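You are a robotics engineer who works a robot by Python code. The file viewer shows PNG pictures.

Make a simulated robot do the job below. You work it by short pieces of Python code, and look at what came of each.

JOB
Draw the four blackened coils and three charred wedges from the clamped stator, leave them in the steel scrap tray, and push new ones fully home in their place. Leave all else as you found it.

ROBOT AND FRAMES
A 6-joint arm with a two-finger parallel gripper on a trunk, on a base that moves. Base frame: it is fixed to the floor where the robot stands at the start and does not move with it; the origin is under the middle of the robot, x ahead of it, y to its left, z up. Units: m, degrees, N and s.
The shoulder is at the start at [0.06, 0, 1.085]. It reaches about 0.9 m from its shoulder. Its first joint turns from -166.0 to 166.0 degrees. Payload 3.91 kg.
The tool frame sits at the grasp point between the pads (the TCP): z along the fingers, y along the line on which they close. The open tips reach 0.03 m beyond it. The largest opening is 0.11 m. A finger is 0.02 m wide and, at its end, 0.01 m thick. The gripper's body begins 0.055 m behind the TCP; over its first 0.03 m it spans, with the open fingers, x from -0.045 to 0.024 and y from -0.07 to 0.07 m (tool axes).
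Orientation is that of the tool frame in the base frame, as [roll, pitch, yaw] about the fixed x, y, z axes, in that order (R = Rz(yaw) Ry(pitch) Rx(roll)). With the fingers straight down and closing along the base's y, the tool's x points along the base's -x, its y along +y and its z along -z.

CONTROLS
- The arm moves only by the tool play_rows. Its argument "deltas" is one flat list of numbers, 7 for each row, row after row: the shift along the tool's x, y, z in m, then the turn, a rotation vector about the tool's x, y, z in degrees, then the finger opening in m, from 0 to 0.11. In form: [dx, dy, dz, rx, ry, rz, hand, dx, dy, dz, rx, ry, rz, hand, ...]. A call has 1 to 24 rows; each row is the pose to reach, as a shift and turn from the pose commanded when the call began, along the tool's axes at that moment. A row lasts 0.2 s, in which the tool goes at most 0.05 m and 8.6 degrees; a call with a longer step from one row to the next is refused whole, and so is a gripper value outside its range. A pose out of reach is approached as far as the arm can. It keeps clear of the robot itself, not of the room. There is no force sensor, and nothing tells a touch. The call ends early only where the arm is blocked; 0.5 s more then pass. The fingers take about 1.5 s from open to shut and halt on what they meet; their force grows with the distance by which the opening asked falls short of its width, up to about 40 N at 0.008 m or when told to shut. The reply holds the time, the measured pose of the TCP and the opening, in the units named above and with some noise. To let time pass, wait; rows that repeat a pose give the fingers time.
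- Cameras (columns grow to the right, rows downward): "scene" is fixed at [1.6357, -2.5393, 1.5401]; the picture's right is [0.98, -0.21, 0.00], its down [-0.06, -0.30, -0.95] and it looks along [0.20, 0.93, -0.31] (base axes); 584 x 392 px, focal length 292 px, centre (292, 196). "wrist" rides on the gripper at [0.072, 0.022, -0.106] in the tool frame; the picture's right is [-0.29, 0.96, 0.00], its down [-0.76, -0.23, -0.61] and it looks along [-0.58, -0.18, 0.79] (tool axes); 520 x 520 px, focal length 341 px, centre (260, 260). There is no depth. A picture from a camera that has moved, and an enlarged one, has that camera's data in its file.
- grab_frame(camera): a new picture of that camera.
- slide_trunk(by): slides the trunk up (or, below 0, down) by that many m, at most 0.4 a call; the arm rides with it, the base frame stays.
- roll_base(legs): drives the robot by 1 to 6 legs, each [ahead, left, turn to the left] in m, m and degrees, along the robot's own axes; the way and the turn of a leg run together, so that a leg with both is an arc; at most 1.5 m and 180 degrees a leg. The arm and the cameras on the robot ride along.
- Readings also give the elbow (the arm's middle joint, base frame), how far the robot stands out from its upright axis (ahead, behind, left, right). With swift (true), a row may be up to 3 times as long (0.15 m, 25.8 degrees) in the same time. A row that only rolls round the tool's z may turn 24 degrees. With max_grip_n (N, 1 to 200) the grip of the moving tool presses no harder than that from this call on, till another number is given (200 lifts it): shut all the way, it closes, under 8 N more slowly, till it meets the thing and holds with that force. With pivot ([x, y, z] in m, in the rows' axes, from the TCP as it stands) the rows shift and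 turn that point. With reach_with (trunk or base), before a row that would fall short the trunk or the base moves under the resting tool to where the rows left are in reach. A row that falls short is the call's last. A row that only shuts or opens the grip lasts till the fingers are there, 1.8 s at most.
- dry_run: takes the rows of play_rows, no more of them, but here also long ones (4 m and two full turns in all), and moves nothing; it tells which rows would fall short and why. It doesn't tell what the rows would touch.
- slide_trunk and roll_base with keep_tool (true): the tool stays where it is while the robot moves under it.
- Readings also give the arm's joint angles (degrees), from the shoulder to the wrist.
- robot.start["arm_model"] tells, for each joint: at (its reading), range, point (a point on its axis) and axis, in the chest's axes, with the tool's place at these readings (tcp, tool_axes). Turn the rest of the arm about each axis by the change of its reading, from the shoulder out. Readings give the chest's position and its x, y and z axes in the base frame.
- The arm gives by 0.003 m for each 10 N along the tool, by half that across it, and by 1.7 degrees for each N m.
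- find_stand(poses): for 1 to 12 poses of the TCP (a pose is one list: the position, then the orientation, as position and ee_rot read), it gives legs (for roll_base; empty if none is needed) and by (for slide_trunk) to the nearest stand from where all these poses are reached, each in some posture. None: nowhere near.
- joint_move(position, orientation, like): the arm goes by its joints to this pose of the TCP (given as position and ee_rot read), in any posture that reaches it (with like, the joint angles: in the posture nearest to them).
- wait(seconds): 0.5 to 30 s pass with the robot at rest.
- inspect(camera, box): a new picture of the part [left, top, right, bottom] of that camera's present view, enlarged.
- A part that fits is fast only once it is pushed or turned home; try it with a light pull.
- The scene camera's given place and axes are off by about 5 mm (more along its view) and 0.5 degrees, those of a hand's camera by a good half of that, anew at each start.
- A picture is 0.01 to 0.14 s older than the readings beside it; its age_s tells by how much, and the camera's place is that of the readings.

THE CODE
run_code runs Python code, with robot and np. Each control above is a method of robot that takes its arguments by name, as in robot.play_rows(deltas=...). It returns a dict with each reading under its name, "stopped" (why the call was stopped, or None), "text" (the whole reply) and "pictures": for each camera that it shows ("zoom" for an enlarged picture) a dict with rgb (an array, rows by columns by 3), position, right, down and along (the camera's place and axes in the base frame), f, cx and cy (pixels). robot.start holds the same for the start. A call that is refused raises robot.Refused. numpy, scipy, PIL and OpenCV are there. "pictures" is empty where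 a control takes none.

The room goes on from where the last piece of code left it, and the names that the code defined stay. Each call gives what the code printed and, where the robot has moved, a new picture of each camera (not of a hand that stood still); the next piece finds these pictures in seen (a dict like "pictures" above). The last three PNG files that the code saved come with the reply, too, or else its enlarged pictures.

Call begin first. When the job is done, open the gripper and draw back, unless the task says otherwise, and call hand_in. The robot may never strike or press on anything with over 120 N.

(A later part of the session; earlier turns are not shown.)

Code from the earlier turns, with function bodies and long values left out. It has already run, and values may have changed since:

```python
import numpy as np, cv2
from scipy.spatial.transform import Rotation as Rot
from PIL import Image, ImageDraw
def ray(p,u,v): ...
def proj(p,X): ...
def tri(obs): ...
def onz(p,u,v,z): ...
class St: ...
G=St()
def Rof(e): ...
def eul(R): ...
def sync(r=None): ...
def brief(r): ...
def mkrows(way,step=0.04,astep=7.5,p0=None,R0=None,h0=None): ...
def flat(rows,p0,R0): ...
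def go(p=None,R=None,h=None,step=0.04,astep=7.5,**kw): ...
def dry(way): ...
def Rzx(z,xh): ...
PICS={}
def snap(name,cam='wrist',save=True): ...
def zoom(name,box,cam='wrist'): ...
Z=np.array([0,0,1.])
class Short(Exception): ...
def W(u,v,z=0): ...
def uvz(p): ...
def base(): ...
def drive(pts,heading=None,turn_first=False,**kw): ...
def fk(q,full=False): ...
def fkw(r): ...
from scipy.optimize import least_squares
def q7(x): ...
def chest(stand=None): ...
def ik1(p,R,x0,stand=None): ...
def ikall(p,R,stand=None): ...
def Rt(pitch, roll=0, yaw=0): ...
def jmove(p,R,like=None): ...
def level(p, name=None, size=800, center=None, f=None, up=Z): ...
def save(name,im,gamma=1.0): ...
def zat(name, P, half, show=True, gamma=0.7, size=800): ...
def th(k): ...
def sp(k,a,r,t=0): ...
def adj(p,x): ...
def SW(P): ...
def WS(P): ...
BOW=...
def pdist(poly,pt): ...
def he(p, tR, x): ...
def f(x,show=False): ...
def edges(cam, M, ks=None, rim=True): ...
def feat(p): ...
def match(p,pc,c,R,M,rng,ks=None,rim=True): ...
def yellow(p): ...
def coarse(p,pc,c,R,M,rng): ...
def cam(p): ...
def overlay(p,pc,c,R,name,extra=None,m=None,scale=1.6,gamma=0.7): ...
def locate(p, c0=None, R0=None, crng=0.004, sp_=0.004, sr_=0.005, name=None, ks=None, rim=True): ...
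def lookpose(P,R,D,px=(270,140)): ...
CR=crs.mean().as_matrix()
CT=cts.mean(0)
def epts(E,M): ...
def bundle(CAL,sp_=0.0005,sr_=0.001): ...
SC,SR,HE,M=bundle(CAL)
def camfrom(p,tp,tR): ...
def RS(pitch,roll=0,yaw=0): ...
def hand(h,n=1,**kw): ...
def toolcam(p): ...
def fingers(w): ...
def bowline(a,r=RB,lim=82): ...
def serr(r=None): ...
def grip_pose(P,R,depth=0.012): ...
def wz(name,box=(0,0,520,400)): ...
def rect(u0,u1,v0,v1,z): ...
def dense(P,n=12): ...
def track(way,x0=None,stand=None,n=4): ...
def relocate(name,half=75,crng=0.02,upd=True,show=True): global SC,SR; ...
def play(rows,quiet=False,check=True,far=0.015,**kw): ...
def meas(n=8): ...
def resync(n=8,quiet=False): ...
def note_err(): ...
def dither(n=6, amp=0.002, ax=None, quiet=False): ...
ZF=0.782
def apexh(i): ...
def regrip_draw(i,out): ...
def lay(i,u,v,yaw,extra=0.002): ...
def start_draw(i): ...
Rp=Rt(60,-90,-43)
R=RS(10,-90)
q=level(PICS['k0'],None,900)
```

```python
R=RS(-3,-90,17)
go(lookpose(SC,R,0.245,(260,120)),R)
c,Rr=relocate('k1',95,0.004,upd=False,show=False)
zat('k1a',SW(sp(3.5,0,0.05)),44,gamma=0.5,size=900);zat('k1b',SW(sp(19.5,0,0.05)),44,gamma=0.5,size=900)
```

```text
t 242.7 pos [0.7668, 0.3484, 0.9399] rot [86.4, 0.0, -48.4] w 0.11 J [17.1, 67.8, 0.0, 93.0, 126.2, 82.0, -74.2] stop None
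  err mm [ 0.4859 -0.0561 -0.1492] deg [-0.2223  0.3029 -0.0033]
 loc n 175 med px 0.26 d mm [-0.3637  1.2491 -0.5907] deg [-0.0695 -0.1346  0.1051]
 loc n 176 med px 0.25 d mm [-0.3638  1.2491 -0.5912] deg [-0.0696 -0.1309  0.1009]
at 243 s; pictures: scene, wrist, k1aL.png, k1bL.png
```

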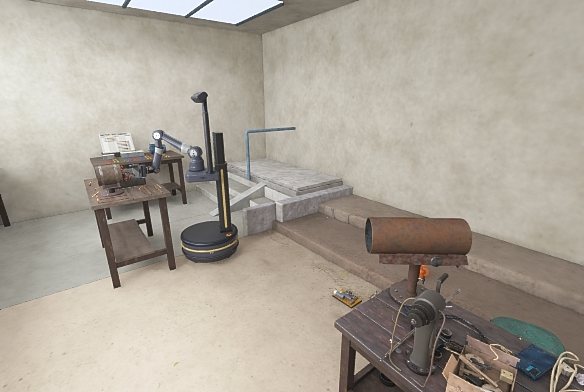

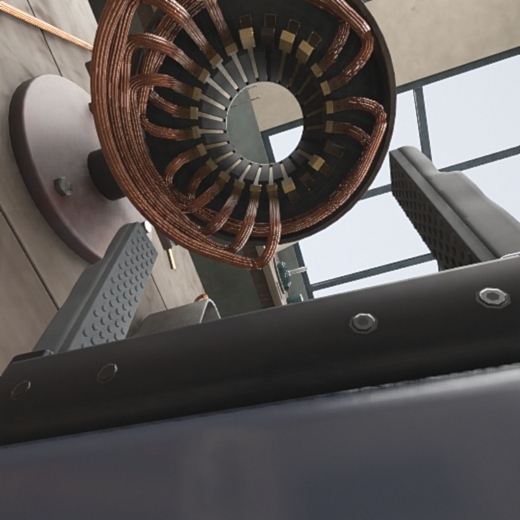

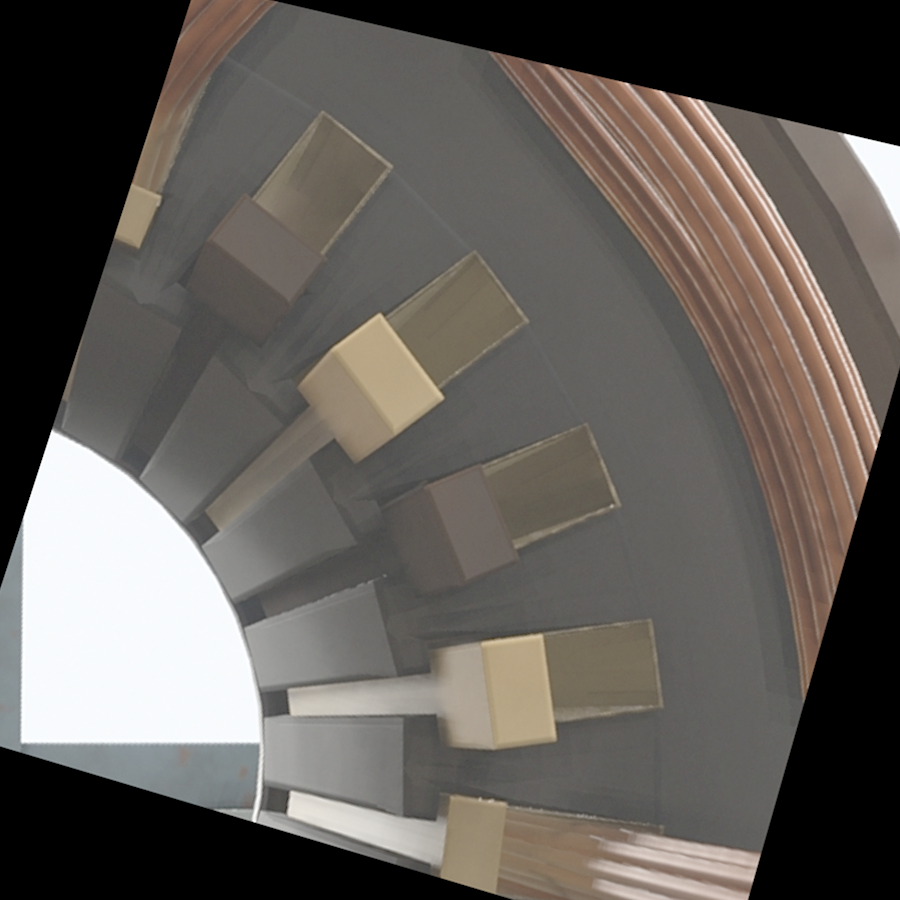

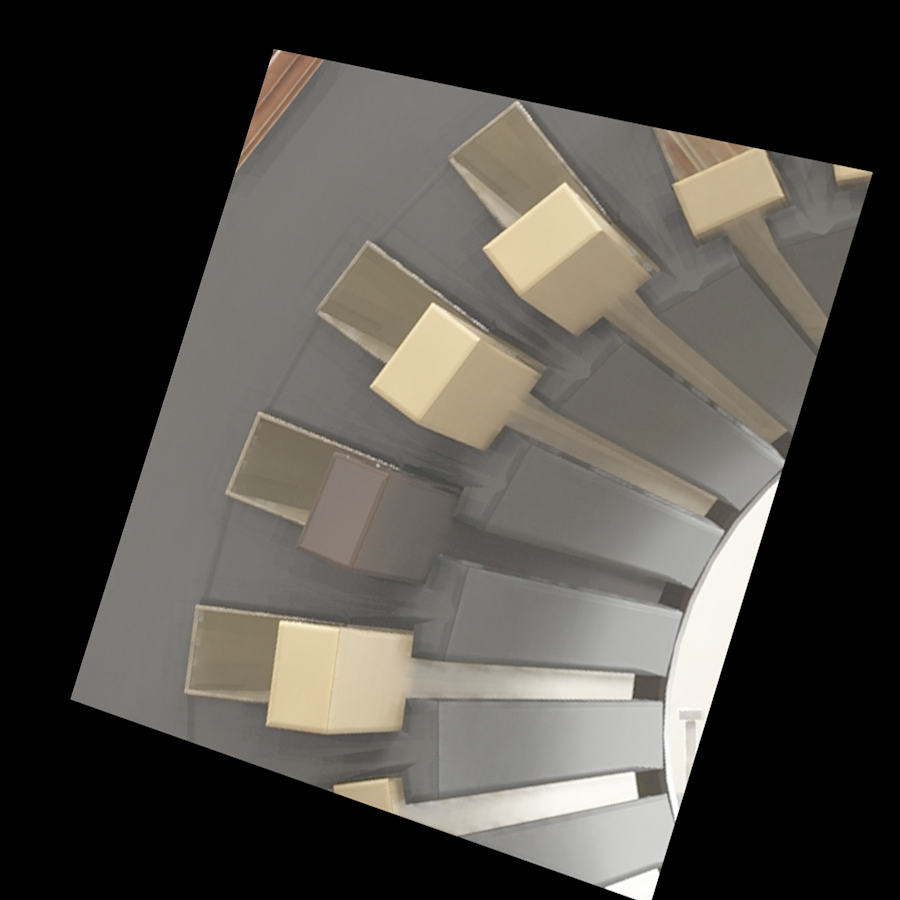

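```python
def camL(n):
    p=dict(PICS[n]);p['tcp']=PICS[n[:-1]]['tcp'];return cam(p)
def ona(pc,uv,a,c=None,R=None):
    c=SC if c is None else c;R=SR if R is None else R
    o,d=ray(pc,*uv);o=(o-c)@R;d=d@R;return o+d*(a-o[0])/d[0]
def rt(P,k): return np.array([P[0],P@sp(k,0,1),P@sp(k,0,0,1)])*1000
c1,R1=c,Rr
c0,R0,_=locate(PICS['k0'])
def cam_in_stator(pc,c,R):
    q=dict(pc);q['position']=(pc['position']-c)@R
    for k in('right','down','along'): q[k]=pc[k]@R
    return q
A=cam_in_stator(camL('k1aL'),c1,R1);Bc=cam_in_stator(camL('k1bL'),c1,R1);K0=cam_in_stator(camL('k0L'),c0,R0)
for k,o in [(2,[(A,323,111),(K0,649,111)]),(2,[(A,393,164),(K0,678,136)]),(3,[(A,477,251),(K0,713,176)]),(3,[(A,528,320),(K0,734,206)]),(21,[(Bc,518,101),(K0,222,117)]),(21,[(Bc,449,158),(K0,187,146)])]:
    X,e=tri(o);print(k,rt(X,k),np.array(e)*1000)
for k,uvs in [(4,[(587,423),(621,505)]),(5,[(653,619),(663,707)])]:
    for uv in uvs: print(k,rt(ona(camL('k1aL'),uv,-0.004,c1,R1),k))
for k,uvs in [(18,[(196,605),(185,693)]),(19,[(259,412),(226,494)])]:
    for uv in uvs: print(k,rt(ona(camL('k1bL'),uv,-0.004,c1,R1),k))
# copper side bows
CU={'e0L':[(170,235),(230,208),(300,203),(600,262),(680,320)],'e1L':[(175,360),(220,290),(290,250),(560,265),(630,340)],'d1L':[(150,420),(165,330),(230,220)],'d2L':[(520,200),(600,300),(635,420)]}
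TT=np.radians(np.linspace(-170,170,120))
def f(x):
    P=SW(np.stack([x[0]+0*TT,x[1]*np.sin(TT),x[1]*np.cos(TT)],1))
    return [pdist(proj(camL(n),P),np.array(uv,float)) for n in CU for uv in CU[n]]
s=least_squares(f,[0.02,0.068],x_scale=0.001);print(s.x,np.round(s.fun))
TT=np.radians(np.linspace(-88,88,60))
for i in BOW:
    def f(x):
        P=SW(np.stack([x[0]+0*TT,x[1]*np.sin(TT),x[1]*np.cos(TT)],1))
        return [pdist(proj(camL(n),P),np.array(uv,float)) for n in BOW[i] for uv in BOW[i][n]]
    s=least_squares(f,[0.03+0.016*i,0.07],x_scale=0.001);print(i,s.x,np.round(s.fun))
```

```text
loc n 146 med px 0.17 d mm [0.2284 0.534  0.8845] deg [-0.0721 -0.1818  0.08  ]
2 [-1.4124 59.4228 -3.3575] [0.0319 0.0319]
2 [-1.76   59.5483  3.2311] [0.0532 0.0532]
3 [-1.9674 59.5346 -3.2503] [0.0518 0.0518]
3 [-2.335  59.6645  3.2037] [0.0655 0.0655]
21 [-2.1861 59.5392  3.3262] [0.0191 0.0191]
21 [-2.1707 59.4818 -3.4108] [0.0676 0.0676]
4 [-4.     59.9397 -3.4236]
4 [-4.     59.971   3.3438]
5 [-4.     60.0922 -3.3758]
5 [-4.     59.9636  3.3426]
18 [-4.     60.2194  3.2404]
18 [-4.     60.1665 -3.6043]
19 [-4.     60.1261  3.2188]
19 [-4.     60.113  -3.6285]
[0.0253 0.0684] [-2.  4.  3. -5.  3.  1.  2.  2. -8. -1.  6.  6. -1. -1. -1. -7.]
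4 [0.0817 0.0686] [  4.  12.  -4.   2.   0.  -8.   0.  -2.   0.  -5. -14.  -4.   4.   6.   4.  -1.   2.  11.  -0.  -4.  -5.]
3 [0.0685 0.0688] [ 5.  8. -2.  0. -5. -6. -2. -1.  3. -2.]
2 [0.0556 0.0693] [ 6. -0. -3. -0. -1. -0. -2.  1.  2. -3.]
1 [0.0424 0.0691] [ 5. -3. -1. -4.  1.  2.  0.]
at 243 s; pictures: none, as the robot has not moved
```

```python
AB={1:0.0424,2:0.0556,3:0.0686,4:0.0817};RB=0.069
go(W(0.30,-0.02,1.12),RS(25,-90),quiet=True)
tc=toolcam(seen['wrist']);ims=[];FZ=[]
for w in (0.11,0.06,0.016):
    hand(w,2,quiet=True);w=G.last['width']
    for sg in(-1,1):
        c=proj(tc,[0,sg*(w/2+0.003),0.024]);p=zoom('fz',[c[0]-44,c[1]-44,c[0]+44,c[1]+44]);FZ.append((toolcam(p),w,sg))
        overlay(p,toolcam(p),None,None,'tmp',fingers(w),scale=1.0);ims.append(np.array(Image.open('tmp.png')))
save('fing',np.vstack([np.hstack(ims[0::2]),np.hstack(ims[1::2])]));print([f[1] for f in FZ])
import os;os.remove('tmp.png')
```

```text
[0.11, 0.11, 0.0603, 0.0603, 0.0156, 0.0156]
at 248 s; pictures: scene, wrist, fing.png
```

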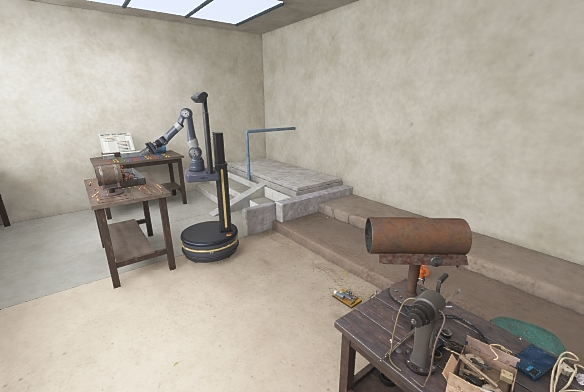

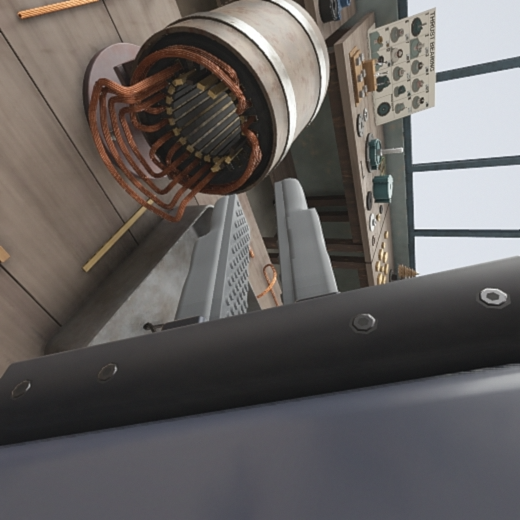

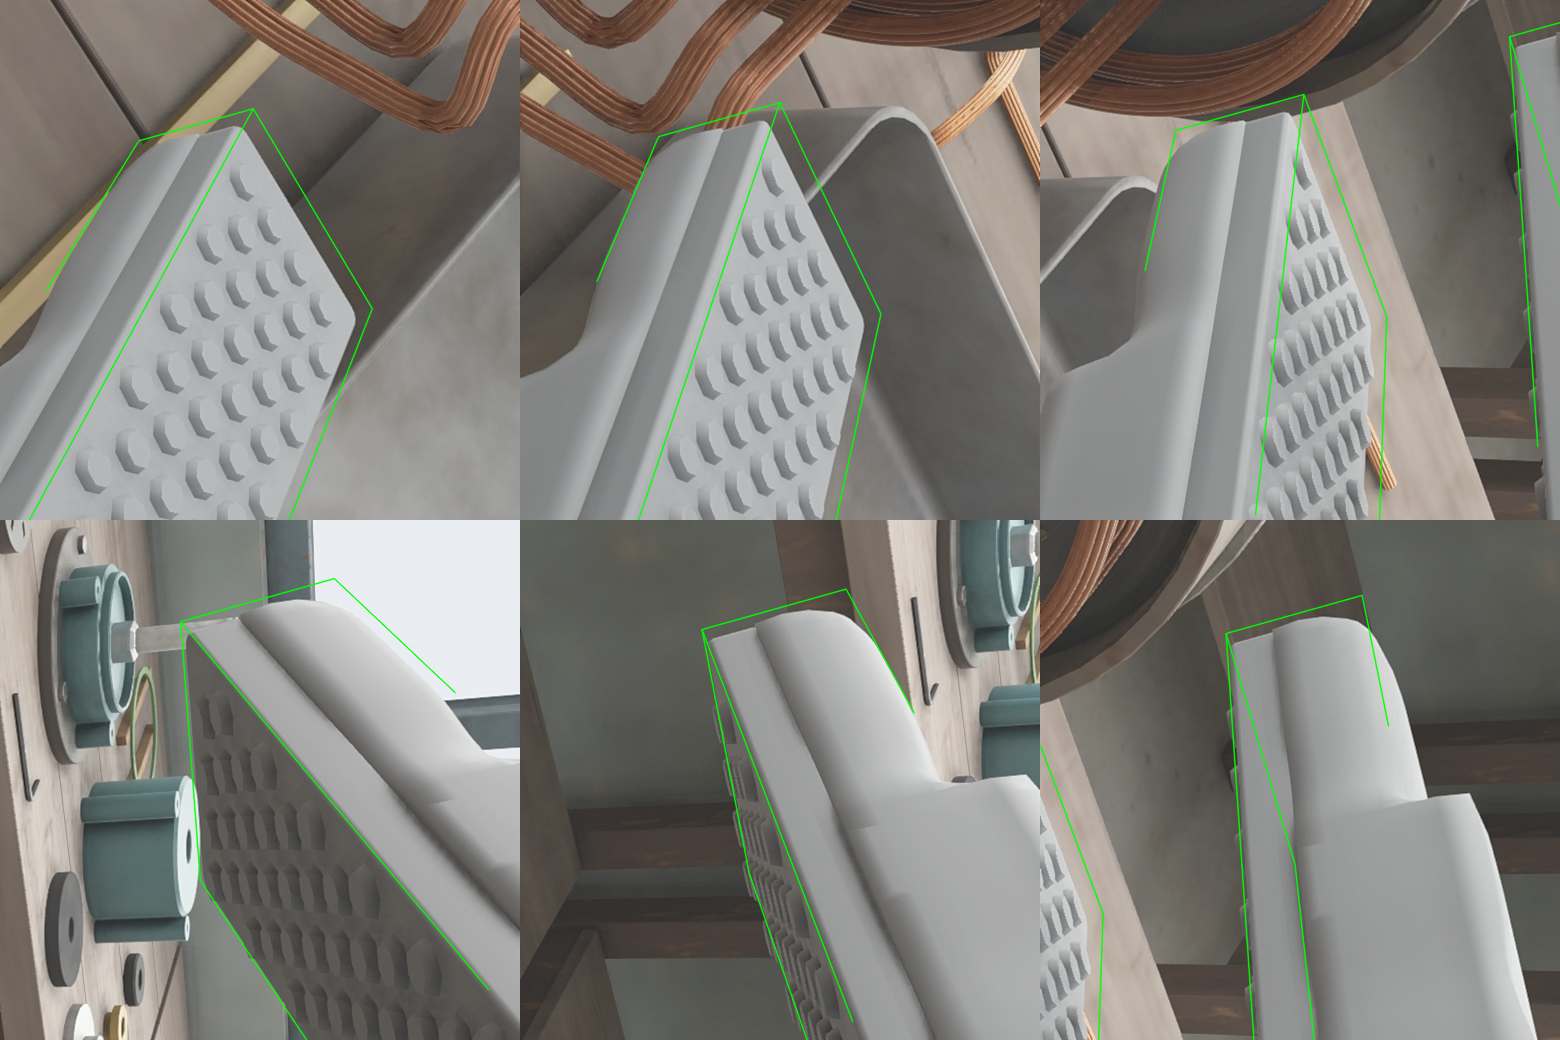

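```python
near={0:(239,124),2:(248,119),4:(251,111),1:(186,110),3:(189,118),5:(193,122)};far={0:(358,318),2:(346,322),1:(202,362)}
def f(x):
    r=[]
    for i,uv in near.items():
        p,w,sg=FZ[i];r+=list(proj(p,[x[0],sg*(w/2+x[1])+x[2],x[3]])-uv)
    for i,uv in far.items():
        p,w,sg=FZ[i];r+=list(proj(p,[x[4],sg*(w/2+x[1])+x[2],x[5]])-uv)
    return r
s=least_squares(f,[0.01,0,0,0.03,-0.01,0.03],x_scale=0.001);print(s.x*1000,np.round(s.fun,1))
```

```text
[  9.332    0.803   -0.5532  29.6295 -10.2451  29.8485] [ 1.5 -1.2 -1.9 -1.8 -2.  -1.3  0.8  2.  -0.9  1.5 -0.9  1.2  0.5 -2.1  0.3 -0.6  2.8  1.6]
at 248 s; pictures: none, as the robot has not moved
```

```python
FO=np.array([-0.00045,-0.00055,-0.0002])
CRc=Rot.from_rotvec(HE[3:]).as_matrix()@CR;CTc=CT+HE[:3]
def toolfrom(pc):
    R=np.stack([pc['right'],pc['down'],pc['along']],1)@CRc.T;return pc['position']-R@CTc,R
def vsync(name,half=None,crng=0.004,ks=None,upd=True,show=False,rim=True,center=None,extra=None):
    pg=robot.grab_frame(camera='wrist')['pictures']['wrist']
    ring=SW(np.array([sp(k,a,0.05) for k in range(24) for a in (0,0.023)]));uv=np.clip(proj(pg,ring),0,520)
    lo,hi=uv.min(0)-4,uv.max(0)+4;c=(lo+hi)/2;half=half or max(44,(hi-lo).max()/2);c=np.clip(c,half,520-half)
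    p=wz(name,[c[0]-half,c[1]-half,c[0]+half,c[1]+half]);pc=cam(p)
    cc,R,m=locate(p,crng=crng,sp_=0.002,sr_=0.003,ks=ks,rim=rim)
    tp,tR=toolfrom(pc);A=SR@R.T;tp=SC+A@(tp-cc);tR=A@tR
    tip=np.array([0,0,0.03]);print(' vsync tip err mm',((tp+tR@tip)-(G.p+G.R@tip))@SR*1000,'deg',np.degrees(Rot.from_matrix(tR@G.R.T).as_rotvec())@SR)
    p['loc']=(cc,R);p['tool']=(tp,tR)
    if show: overlay(p,pc,cc,R,name+'o',m=m[1],extra=extra(cc,R) if extra else None)
    if upd: G.p,G.R=tp,tR
    return tp,tR
def corner_R(k,psi=45):
    ea=SR[:,0];et=SR@sp(k,0,0,1)*(1 if k<12 else -1);c,s=np.cos(np.radians(psi)),np.sin(np.radians(psi))
    return Rzx(-c*ea+s*et,s*ea+c*et)
CORN=np.array([-0.0098,0,0.030])+FO
def corner_p(k,a,R,r=None): return SW(sp(k,a,r or M['rl']))-R@CORN
Rk=corner_R(4)
way=[(W(0.3,-0.02,1.10),RS(50,-90)),(W(0.28,-0.02,1.08),RS(50,-150)),(corner_p(4,0.10,Rk)+Z*0.02,Rk),(corner_p(4,0.045,Rk),Rk),(corner_p(4,0.2,Rk),Rk)]
track(way)
play(mkrows(way[:4],h0=0.0125))
vsync('w4a',show=True)
```

```text
[ 0.3  -0.02  1.1 ] [  5.  13. 106.  35.  28.  39.] 0.0
   [ 0.28 -0.02  1.08] [  3.  18. 105.  38.  25. -23.] 0.0
   [0.2155 0.0256 0.9993] [ -1.  36. 102.  15.  -6. -43.] 0.0
   [0.1605 0.0257 0.9795] [ -3.  44.  91.  41.  -5. -68.] 0.0
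   [0.3155 0.0255 0.9788] [  5.  30. 120.  -9. -19. -23.] 0.0
Traceback (most recent call last):
  File "code51", line 26, in <module>
    play(mkrows(way[:4],h0=0.0125))
    ~~~~^^^^^^^^^^^^^^^^^^^^^^^^^^^
  File "code36", line 11, in play
    if not t.startswith('every row is in reach'): raise Short(t)
                                                  ^^^^^^^^^^^^^^
Short: would fall short: row 18, 19, 20, 21 (row 18: the arm can't take that pose from this posture; short by 0.013 m and 6.0 degrees; another posture of the arm reaches the last pose; with reach_with the robot looks for a place from which the rows are in reach)
at 248 s; pictures: scene, wrist
```

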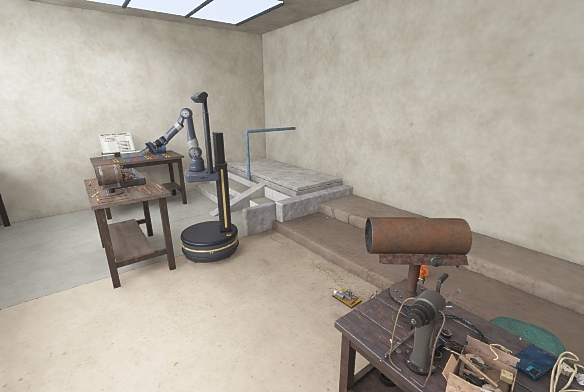

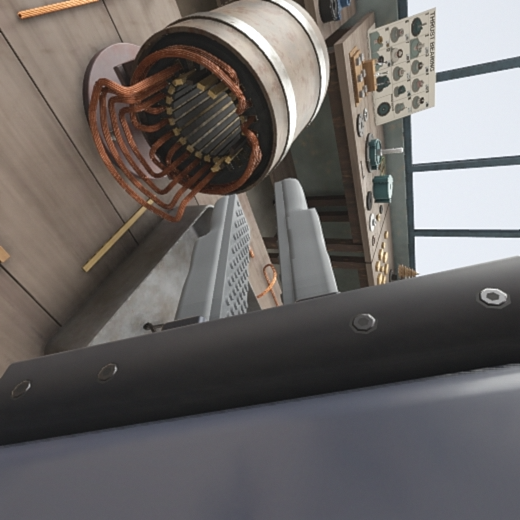

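```python
def ins_R(k,phi=40):
    ea=SR[:,0];er=SR@sp(k,0,1);c,s=np.cos(np.radians(phi)),np.sin(np.radians(phi))
    return Rzx(-c*ea-s*er,-s*ea+c*er)
for dz in (-0.15,-0.25):
    st=(0.793,-0.165,160.6,1.086+dz);print(dz)
    for k in (2,4,19):
        R=corner_R(k);print(' out',k,[np.round(x) for x in ikall(corner_p(k,0.017,R),R,st) if abs(x[3])<120],[np.round(x) for x in ikall(corner_p(k,0.2,R),R,st) if abs(x[3])<120])
        R=ins_R(k);print(' in ',k,[np.round(x) for x in ikall(SW(sp(k,0.05,0.045))-R[:,2]*0.03,R,st) if abs(x[3])<120],[np.round(x) for x in ikall(SW(sp(k,0.17,0.045))-R[:,2]*0.03,R,st) if abs(x[3])<120])
```

```text
-0.15
 out 2 [array([-14.,  33.,  83., -84.,  29.,  38.]), array([ -14.,   33.,   83.,   96.,  -29., -143.])] [array([ -10.,    9.,  117., -104.,   27.,   58.]), array([ -10.,    9.,  117.,   77.,  -27., -122.])]
 in  2 [array([ 13.,  36.,  74.,  66.,  54., 132.]), array([  13.,   36.,   74., -114.,  -54.,  -48.])] [array([ 22.,  23.,  94.,  69.,  59., 120.]), array([  22.,   23.,   94., -111.,  -59.,  -60.])]
 out 4 [array([ -4.,  33.,  78., -12.,  21., -15.])] [array([  5.,   8., 110.,  12.,  12., -44.])]
 in  4 [array([ 18.,  47.,  70.,  84.,  71., 138.]), array([ 18.,  47.,  70., -96., -71., -42.])] [array([ 28.,  36.,  90.,  82.,  78., 127.]), array([ 28.,  36.,  91., -98., -78., -53.])]
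 out 19 [array([  0.,  34.,  75.,  50.,  41., -40.])] [array([ 11.,  11., 107.,  60.,  44., -60.])]
 in  19 [array([ -25.,   34.,   94., -110.,   45., -122.]), array([-25.,  34.,  94.,  70., -45.,  58.])] [array([ -27.,   20.,  117., -116.,   49., -112.]), array([-27.,  19., 117.,  64., -49.,  68.])]
-0.25
 out 2 [array([-14.,  27.,  74., -60.,  34.,   9.])] [array([-10.,  -1., 106., -65.,  29.,  14.]), array([ -10.,   -1.,  106.,  115.,  -29., -166.])]
 in  2 [array([ 13.,  31.,  63.,  58.,  61., 147.])] [array([ 22.,  17.,  84.,  61.,  66., 137.]), array([  22.,   17.,   84., -119.,  -66.,  -43.])]
 out 4 [array([ -4.,  28.,  67.,  -7.,  36., -21.])] [array([  5.,   1.,  99.,   5.,  31., -37.])]
 in  4 [array([ 18.,  40.,  64.,  79.,  73., 152.]), array([  18.,   40.,   64., -101.,  -73.,  -28.])] [array([ 28.,  27.,  84.,  79.,  80., 143.]), array([  28.,   27.,   84., -101.,  -80.,  -37.])]
 out 19 [array([  0.,  30.,  64.,  39.,  52., -25.])] [array([ 11.,   4.,  96.,  47.,  55., -40.])]
 in  19 [array([ -24.,   24.,   88.,  -93.,   41., -145.]), array([-24.,  24.,  88.,  87., -41.,  35.])] [array([ -26.,    7.,  109.,  -97.,   43., -139.]), array([-26.,   7., 109.,  83., -43.,  41.])]
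at 248 s; pictures: none, as the robot has not moved
```

```python
r=robot.slide_trunk(by=-0.25,keep_tool=True);G.last=r;sync(r);print(r['text'])
Rk=corner_R(4)
way=[(W(0.3,-0.02,1.10),RS(50,-90),0.0125),(W(0.28,-0.02,1.08),RS(50,-150)),(corner_p(4,0.10,Rk)+Z*0.02,Rk),(corner_p(4,0.05,Rk),Rk)]
track(way)
play(mkrows(way))
vsync('w4a',show=True,crng=0.006)
```

```text
t: 252.1
position: [0.8746, 0.3333, 1.1208]
ee_rot: [114.7, 0.1, -65.6]
width: 0.0156
joint angles: [7.5, -4.9, 0.0, 88.2, 38.2, 40.8, 47.6]
elbow: [1.3752, 0.4032, 1.1966]
trunk travel left (down, up): [-0.275, 0.315]
robot x, y, heading: [1.3743, 0.4077, -174.8]
stands out: [0.541, 0.297, 0.297, 0.296]
chest position: [1.3799, 0.4075, 0.8359]
chest axes: [[-0.9955, -0.0949, 0.0047], [0.0949, -0.9955, -0.0052], [0.0052, -0.0047, 1.0]]
   [ 0.3  -0.02  1.1 ] [ 5.  5. 71. 17. 68. 65.] 0.0
   [ 0.28 -0.02  1.08] [ 4.  7. 72. 17. 64.  5.] 0.0
   [0.2155 0.0256 0.9993] [ -1.  15.  81.  -3.  35. -26.] 0.0
   [0.1655 0.0256 0.9795] [ -3.  23.  74.  -6.  34. -22.] 0.0
t 256.7 pos [0.7351, 0.3176, 0.9799] rot [-149.6, 41.3, 45.5] w 0.0126 J [-3.9, 21.9, 0.0, 75.8, -7.6, 33.4, -19.7] stop None
  err mm [ 1.8113 -1.6428  0.391 ] deg [-0.2021  0.2164 -0.0699]
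 loc n 99 med px 0.20 d mm [ 0.9938 -0.3953  0.8458] deg [-0.2174  0.0945  0.3274]
 vsync tip err mm [ 1.3766 -1.8452  0.3212] deg [-0.0465  0.113  -0.4476]
at 257 s; pictures: scene, wrist, w4ao.png
```

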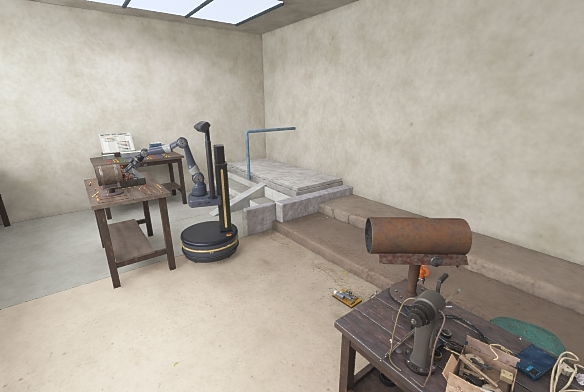

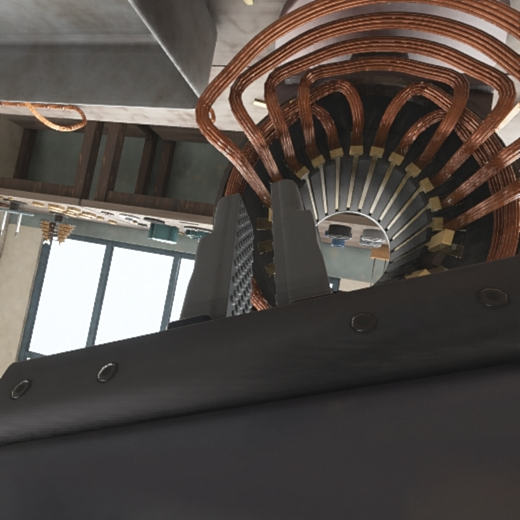

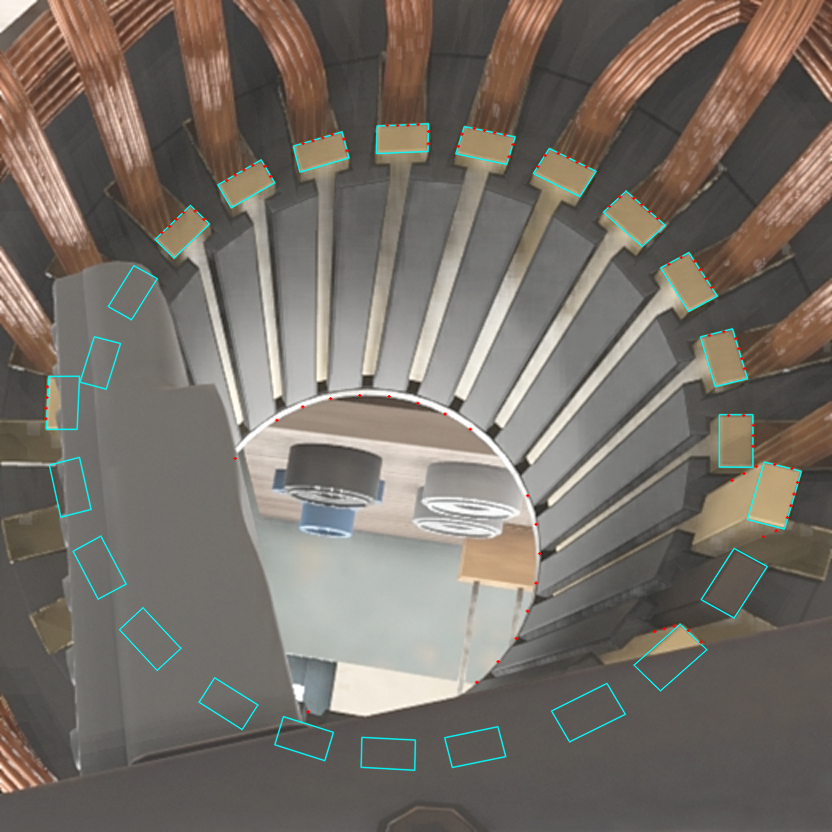

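```python
go(corner_p(4,0.029,Rk),Rk,step=0.008,quiet=True)
vsync('w4b',crng=0.002)
go(corner_p(4,0.026,Rk),Rk,step=0.008,quiet=True)
vsync('w4c',crng=0.002)
go(corner_p(4,0.0174,Rk),Rk,step=0.003)
tp,tR=vsync('w4d',crng=0.002,upd=False)
print(rt(WS(tp+tR@CORN),4))
def fz(name,half=44,c=(255,245)):
    p=zoom(name,[c[0]-half,c[1]-half,c[0]+half,c[1]+half]);save(name,cv2.resize(np.uint8(p['rgb']),None,fx=1.5,fy=1.5,interpolation=cv2.INTER_CUBIC),0.5);return p
fz('w4z',55,(255,230))
```

```text
loc n 108 med px 0.17 d mm [-0.5809 -0.2035 -0.1802] deg [-0.1406 -0.0756  0.2577]
 vsync tip err mm [ 0.4313  0.0568 -1.5236] deg [0.0412 0.1417 0.0357]
 loc n 114 med px 0.20 d mm [ 0.2017  0.2288 -0.7375] deg [-0.0812 -0.0269  0.1439]
 vsync tip err mm [-0.0629 -0.0017  1.638 ] deg [0.0428 0.1656 0.0843]
t 259.1 pos [0.7023, 0.3067, 0.979] rot [-149.9, 41.0, 45.6] w 0.0126 J [-4.7, 27.1, 0.0, 68.6, -7.5, 35.7, -19.7] stop None
  err mm [ 0.0533  2.1042 -0.6632] deg [-0.3064 -0.145   0.2267]
 loc n 115 med px 0.17 d mm [ 0.3045 -0.9348 -0.1749] deg [-0.0209  0.1404  0.076 ]
 vsync tip err mm [-0.2871 -0.7141 -1.0874] deg [-0.2611 -0.3143  0.1951]
[17.0808 43.5229  0.762 ]
at 259 s; pictures: scene, wrist, w4z.png
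```

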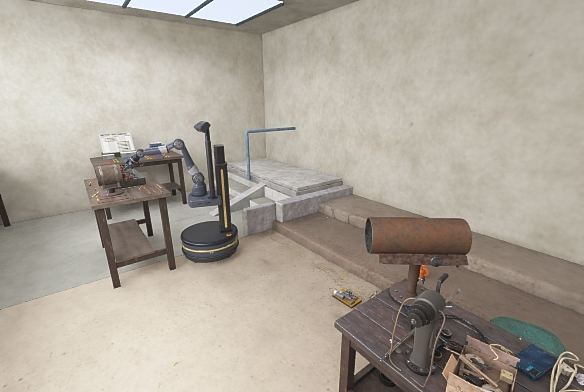

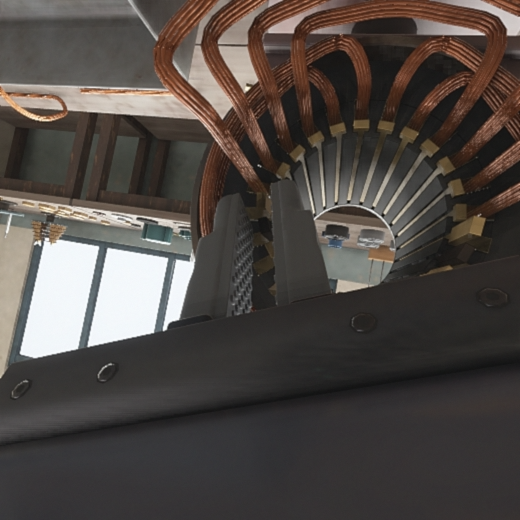

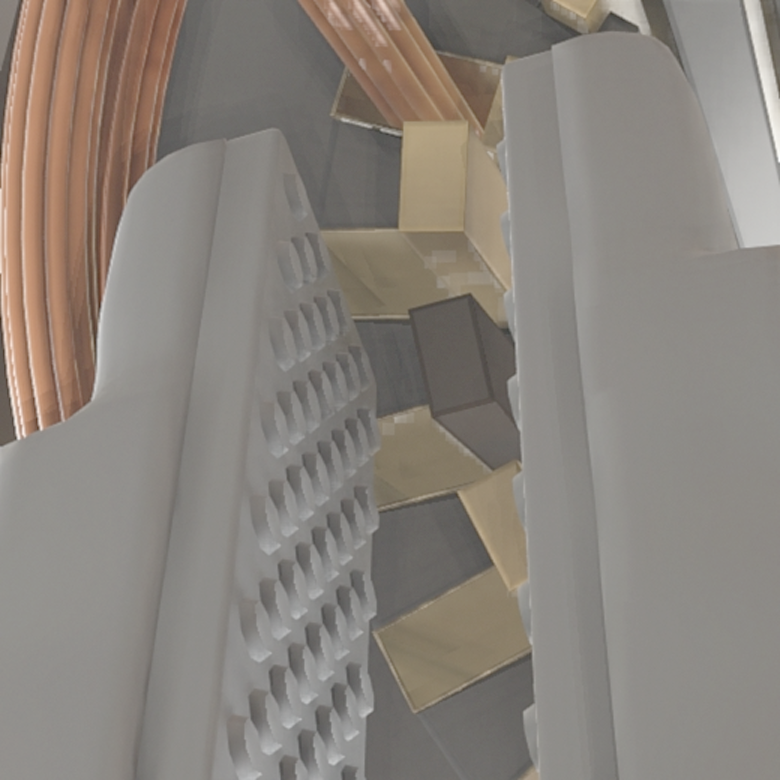

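```python
import io,contextlib
def vq(name='tmpv',**kw):
    with contextlib.redirect_stdout(io.StringIO()): return vsync(name,upd=False,crng=kw.pop('crng',0.002),**kw)
def show_err(tag):
    tp,tR=vq();r=G.last;mp,mR=np.array(r['position']),Rof(r['ee_rot']);tip=np.array([0,0,0.03])
    print(tag,'vis',np.round((tp+tR@tip-G.p-G.R@tip)@SR*1000,2),np.round(np.degrees(Rot.from_matrix(tR@G.R.T).as_rotvec())@SR,2),' read',np.round((mp-G.p)@SR*1000,2))
go(corner_p(4,0.035,Rk),Rk,step=0.006,quiet=True);show_err('back')
G.last=robot.wait(seconds=1);show_err('wait')
for i in range(3): hand(G.hand,2,quiet=True);show_err('same')
for i in range(4): go(G.p+SR[:,0]*0.002,quiet=True);show_err('+a')
for i in range(4): go(G.p-SR[:,0]*0.002,quiet=True);show_err('-a')
for i in range(3): go(G.p+Z*0.0005,quiet=True);show_err('+z')
for i in range(3): go(G.p-Z*0.0005,quiet=True);show_err('-z')
```

```text
back vis [ 0.31 -0.15 -0.61] [-0.16 -0.04 -0.03]  read [-1.25  1.68  0.31]
wait vis [-0.18  0.04 -0.75] [-0.19 -0.26  0.19]  read [-1.34  1.72  0.11]
same vis [-0.15  0.02 -0.72] [-0.18 -0.26  0.17]  read [-1.34  1.72  0.11]
same vis [-0.03 -0.06 -0.69] [-0.16 -0.24  0.08]  read [-1.25  1.68  0.11]
same vis [-0.01 -0.07 -0.73] [-0.16 -0.23  0.07]  read [-1.25  1.68  0.11]
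+a vis [-0.47 -0.85 -0.44] [-0.16 -0.09  0.  ]  read [-1.49  1.42  0.02]
+a vis [-0.56 -0.83 -0.32] [-0.15 -0.15 -0.01]  read [-2.54  1.1  -0.57]
+a vis [-1.23 -0.05 -0.26] [-0.17 -0.18 -0.  ]  read [-1.75  1.91  0.74]
+a vis [-0.16  0.11  0.03] [-0.15 -0.11 -0.03]  read [-0.92  2.81  0.65]
-a vis [-0.42  0.27 -0.39] [-0.15 -0.2   0.  ]  read [-0.72  1.99  0.14]
-a vis [-0.79 -0.25  0.07] [-0.12 -0.13 -0.03]  read [-2.42  2.58  0.63]
-a vis [-0.73 -0.05 -0.67] [-0.15 -0.1  -0.  ]  read [-0.6   2.66  0.22]
-a vis [-0.89  0.25 -1.27] [-0.13 -0.16 -0.04]  read [-1.23  1.45 -0.99]
+z vis [-0.4   0.05 -0.43] [-0.13 -0.19 -0.03]  read [-0.81  1.92 -0.19]
+z vis [-0.51  0.12 -0.95] [-0.14 -0.19 -0.  ]  read [-0.89  1.96 -0.69]
+z vis [-0.01 -0.06 -0.22] [-0.14 -0.23 -0.02]  read [-0.91  2.18  1.31]
-z vis [-0.15  0.01  0.32] [-0.16 -0.21  0.03]  read [-0.91  2.18  1.81]
-z vis [-0.12 -0.01  0.8 ] [-0.15 -0.2   0.01]  read [-1.01  2.23  2.31]
-z vis [ 0.35 -0.13  0.48] [-0.14 -0.19  0.01]  read [-0.39  1.39  0.22]
at 269 s; pictures: scene, wrist, 539_zoom.png, 543_zoom.png, 547_zoom.png
```

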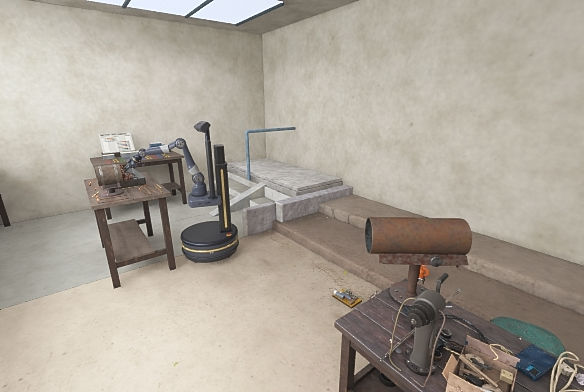

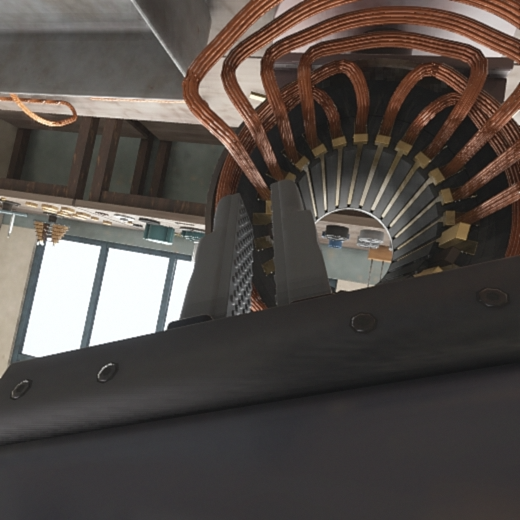

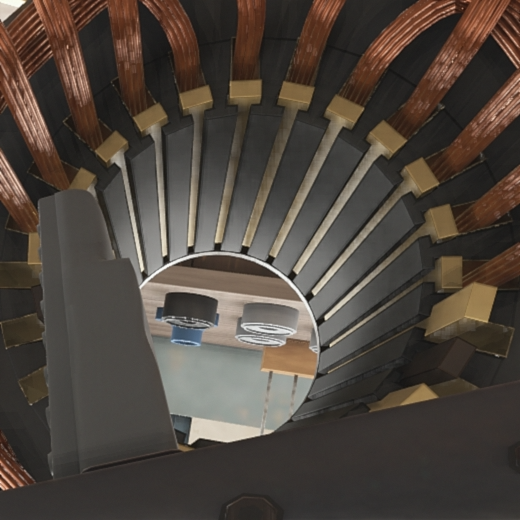

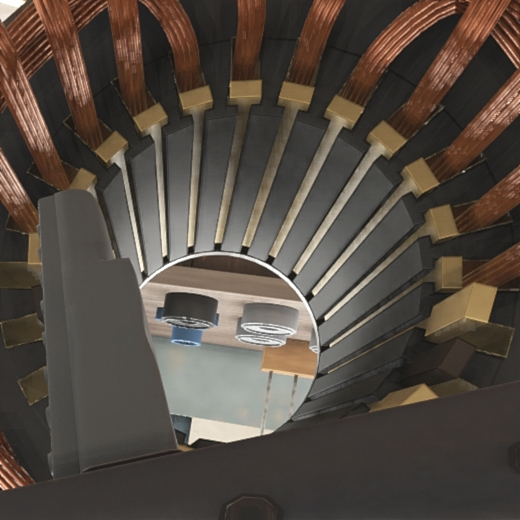

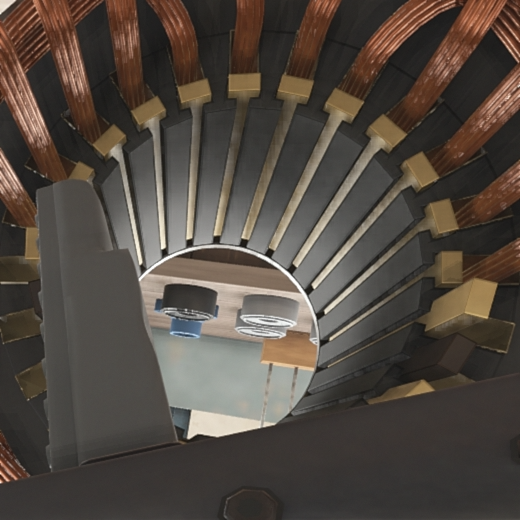

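```python
def settle(t=0.5): G.last=robot.wait(seconds=t)
def servo(P,pt,R,tol=(0.0006,0.0005,0.0005),n=5,gain=0.7,step=0.003,**kw):
    # bring tool point pt to world point P (canonical stator frame)
    go(P-R@pt,R,step=step,quiet=True)
    for i in range(n+1):
        settle();tp,tR=vq(**kw);e=(tp+tR@pt-P)
        print('  servo err',np.round(e@SR*1000,2),np.round(np.degrees(Rot.from_matrix(tR@R.T).as_rotvec())@SR,2))
        if np.all(np.abs(e@SR)<tol) or i==n: return e
        G.p=G.p+gain*e;go(P-R@pt,R,quiet=True)
G.p=G.p+SR@np.array([-0.0004,-0.0001,-0.0003])
servo(SW(sp(4,0.0172,M['rl'])),CORN,Rk)
fz('w4z',55,(255,230))
hand(0.0,2,max_grip_n=30)
fz('w4y',55,(255,230))
go(G.p+SR[:,0]*0.012,step=0.0015)
fz('w4x',55,(255,230))
```

```text
servo err [-0.42 -0.02 -0.68] [-0.2  -0.27  0.19]
  servo err [-0.05 -0.05 -0.45] [-0.21 -0.3   0.24]
t 273.1 pos [0.7027, 0.3057, 0.9806] rot [-149.6, 41.0, 45.8] w 0.0031 J [-4.7, 27.1, 0.0, 68.5, -7.7, 35.7, -19.6] stop None
  err mm [0.1999 1.0283 0.9358] deg [-0.0949 -0.0641  0.2298]
t 275.2 pos [0.713, 0.3114, 0.9805] rot [-149.6, 41.0, 45.8] w 0.0031 J [-4.4, 25.2, 0.0, 71.0, -7.3, 35.0, -20.1] stop None
  err mm [-0.0613  1.9226  0.8926] deg [-0.0949 -0.0641  0.2298]
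at 275 s; pictures: scene, wrist, w4z.png, w4y.png, w4x.png
```

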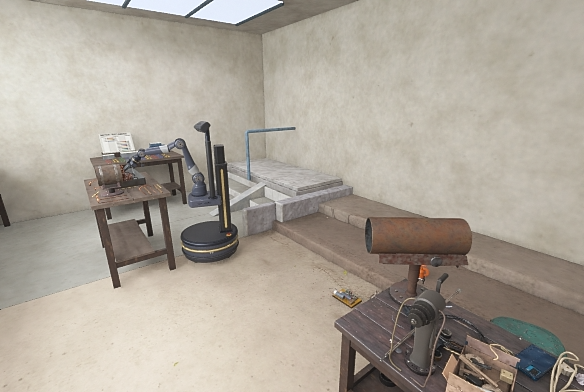

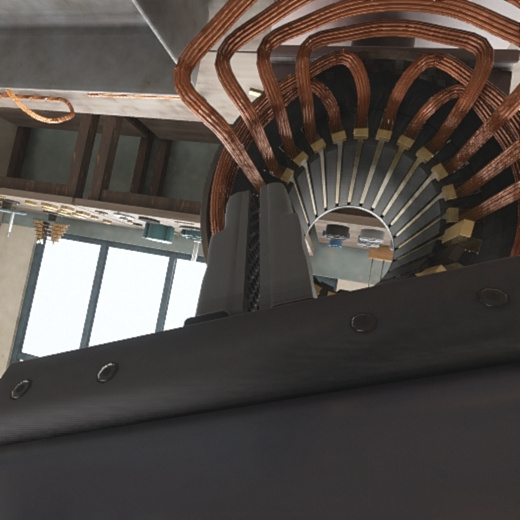

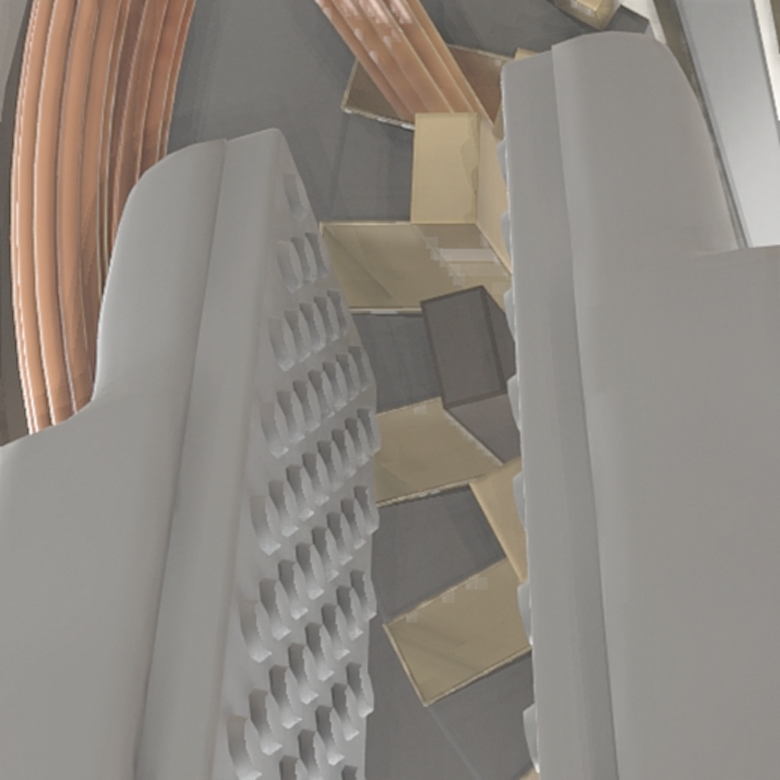

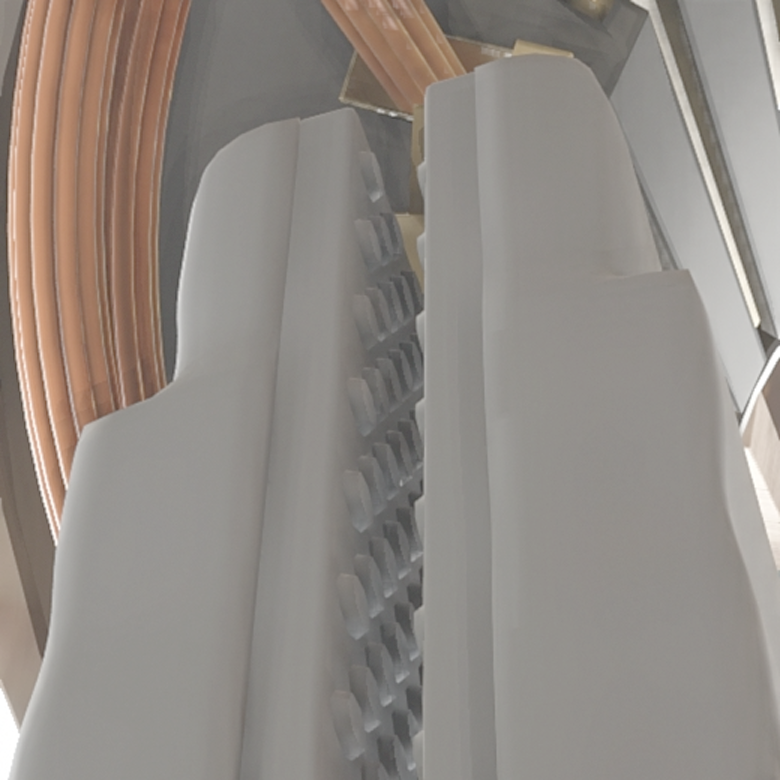

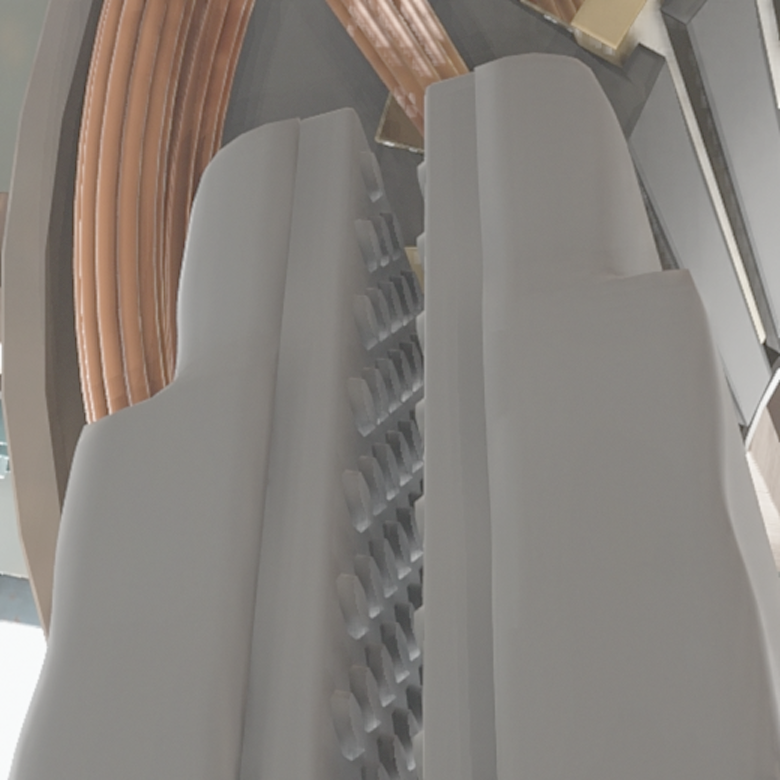

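```python
go(G.p+SR[:,0]*0.028,step=0.004)
hand(0.04,2,quiet=True)
vsync('w4e',crng=0.002,upd=False)
p=wz('w4f',[190,150,350,310]);cc,Rr=PICS['w4e']['loc']
def wbox(k,a0,a1,r=None):
    r=r or M['rl'];h,w=M['wtl']/2,M['wwl']/2;L=[]
    L.append(np.array([sp(k,a1,r+i*h,j*w) for i,j in [(1,1),(1,-1),(-1,-1),(-1,1),(1,1)]]))
    for i,j in [(1,1),(1,-1),(-1,-1),(-1,1)]: L.append(np.array([sp(k,a,r+i*h,j*w) for a in (a0,a1)]))
    return L
overlay(p,cam(p),cc,Rr,'w4fo',[(cc+P@Rr.T,(255,0,0)) for P in wbox(4,0,0.0629)],gamma=0.5)
```

```text
t 276.9 pos [0.739, 0.3243, 0.9805] rot [-149.6, 41.0, 45.8] w 0.0031 J [-3.4, 21.0, 0.0, 76.7, -6.3, 33.4, -21.5] stop None
  err mm [0.9498 2.8257 1.0251] deg [-0.0949 -0.0641  0.2298]
 loc n 137 med px 0.18 d mm [0.3828 0.0788 0.9351] deg [-0.0774  0.0547  0.2015]
 vsync tip err mm [-0.5381 -0.8291  1.0986] deg [-0.0169 -0.0927  0.0759]
at 278 s; pictures: scene, wrist, w4fo.png
```

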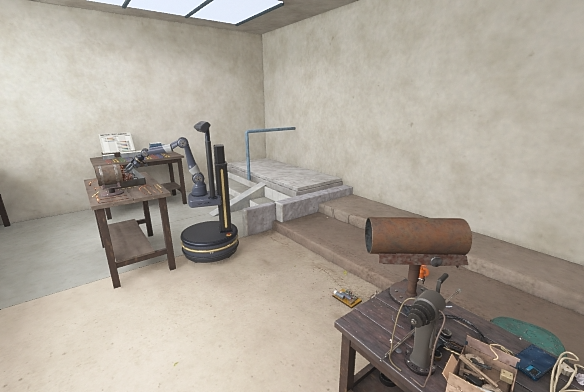

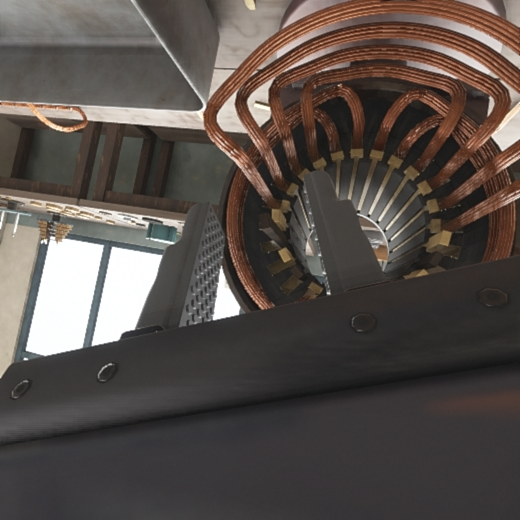

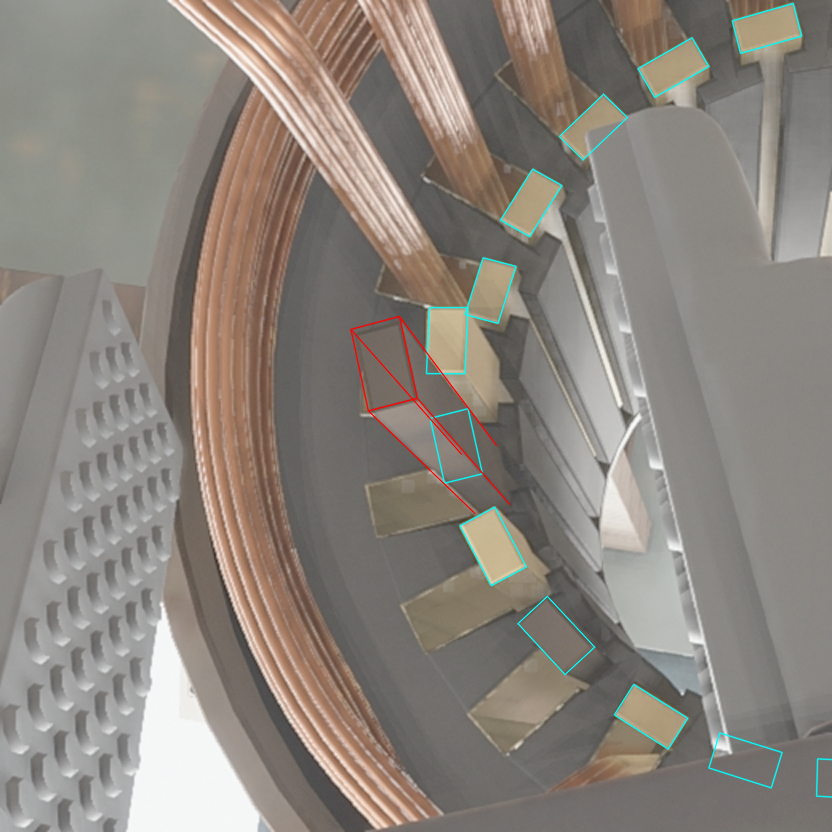

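```python
def wedge_out(k,aend):
    R=corner_R(k,68);pt=np.array([0,0,0.024])+FO;P=SW(sp(k,aend-0.007,M['rl']))
    go(G.p+SR[:,0]*0.003,h=0.016,quiet=True)
    go(P-R@pt,R,step=0.006,astep=5,quiet=True)
    hand(0.0,2)
    go(G.p+SR[:,0]*0.075,step=0.006);go(G.p+SR[:,0]*0.075,step=0.012)
    go(G.p+Z*0.06,quiet=True)
    return R,pt
Rw,ptw=wedge_out(4,0.063)
wz('w4g',None);save('w4g',PICS['w4g']['rgb'],0.6)
```

```text
t 282.2 pos [0.7205, 0.3108, 0.9873] rot [-156.0, 20.4, 33.5] w 0.0029 J [-8.3, 33.6, 0.0, 50.5, -16.8, 70.0, -13.1] stop None
  err mm [-1.3409  1.3515  0.2723] deg [-0.1373 -0.1317  0.1323]
t 285.2 pos [0.7892, 0.3421, 0.9857] rot [-156.0, 20.4, 33.6] w 0.0029 J [-6.4, 21.3, 0.0, 68.0, -16.5, 64.3, -13.4] stop None
  err mm [-0.8461  1.2064 -0.9728] deg [-0.1371 -0.1318  0.2323]
t 287.0 pos [0.8574, 0.3748, 0.9867] rot [-156.0, 20.4, 33.6] w 0.0029 J [-3.7, 9.9, 0.0, 81.7, -15.5, 61.5, -15.7] stop None
  err mm [-0.222   2.5423  0.382 ] deg [-0.1371 -0.1318  0.2323]
at 288 s; pictures: scene, wrist, w4g.png
```

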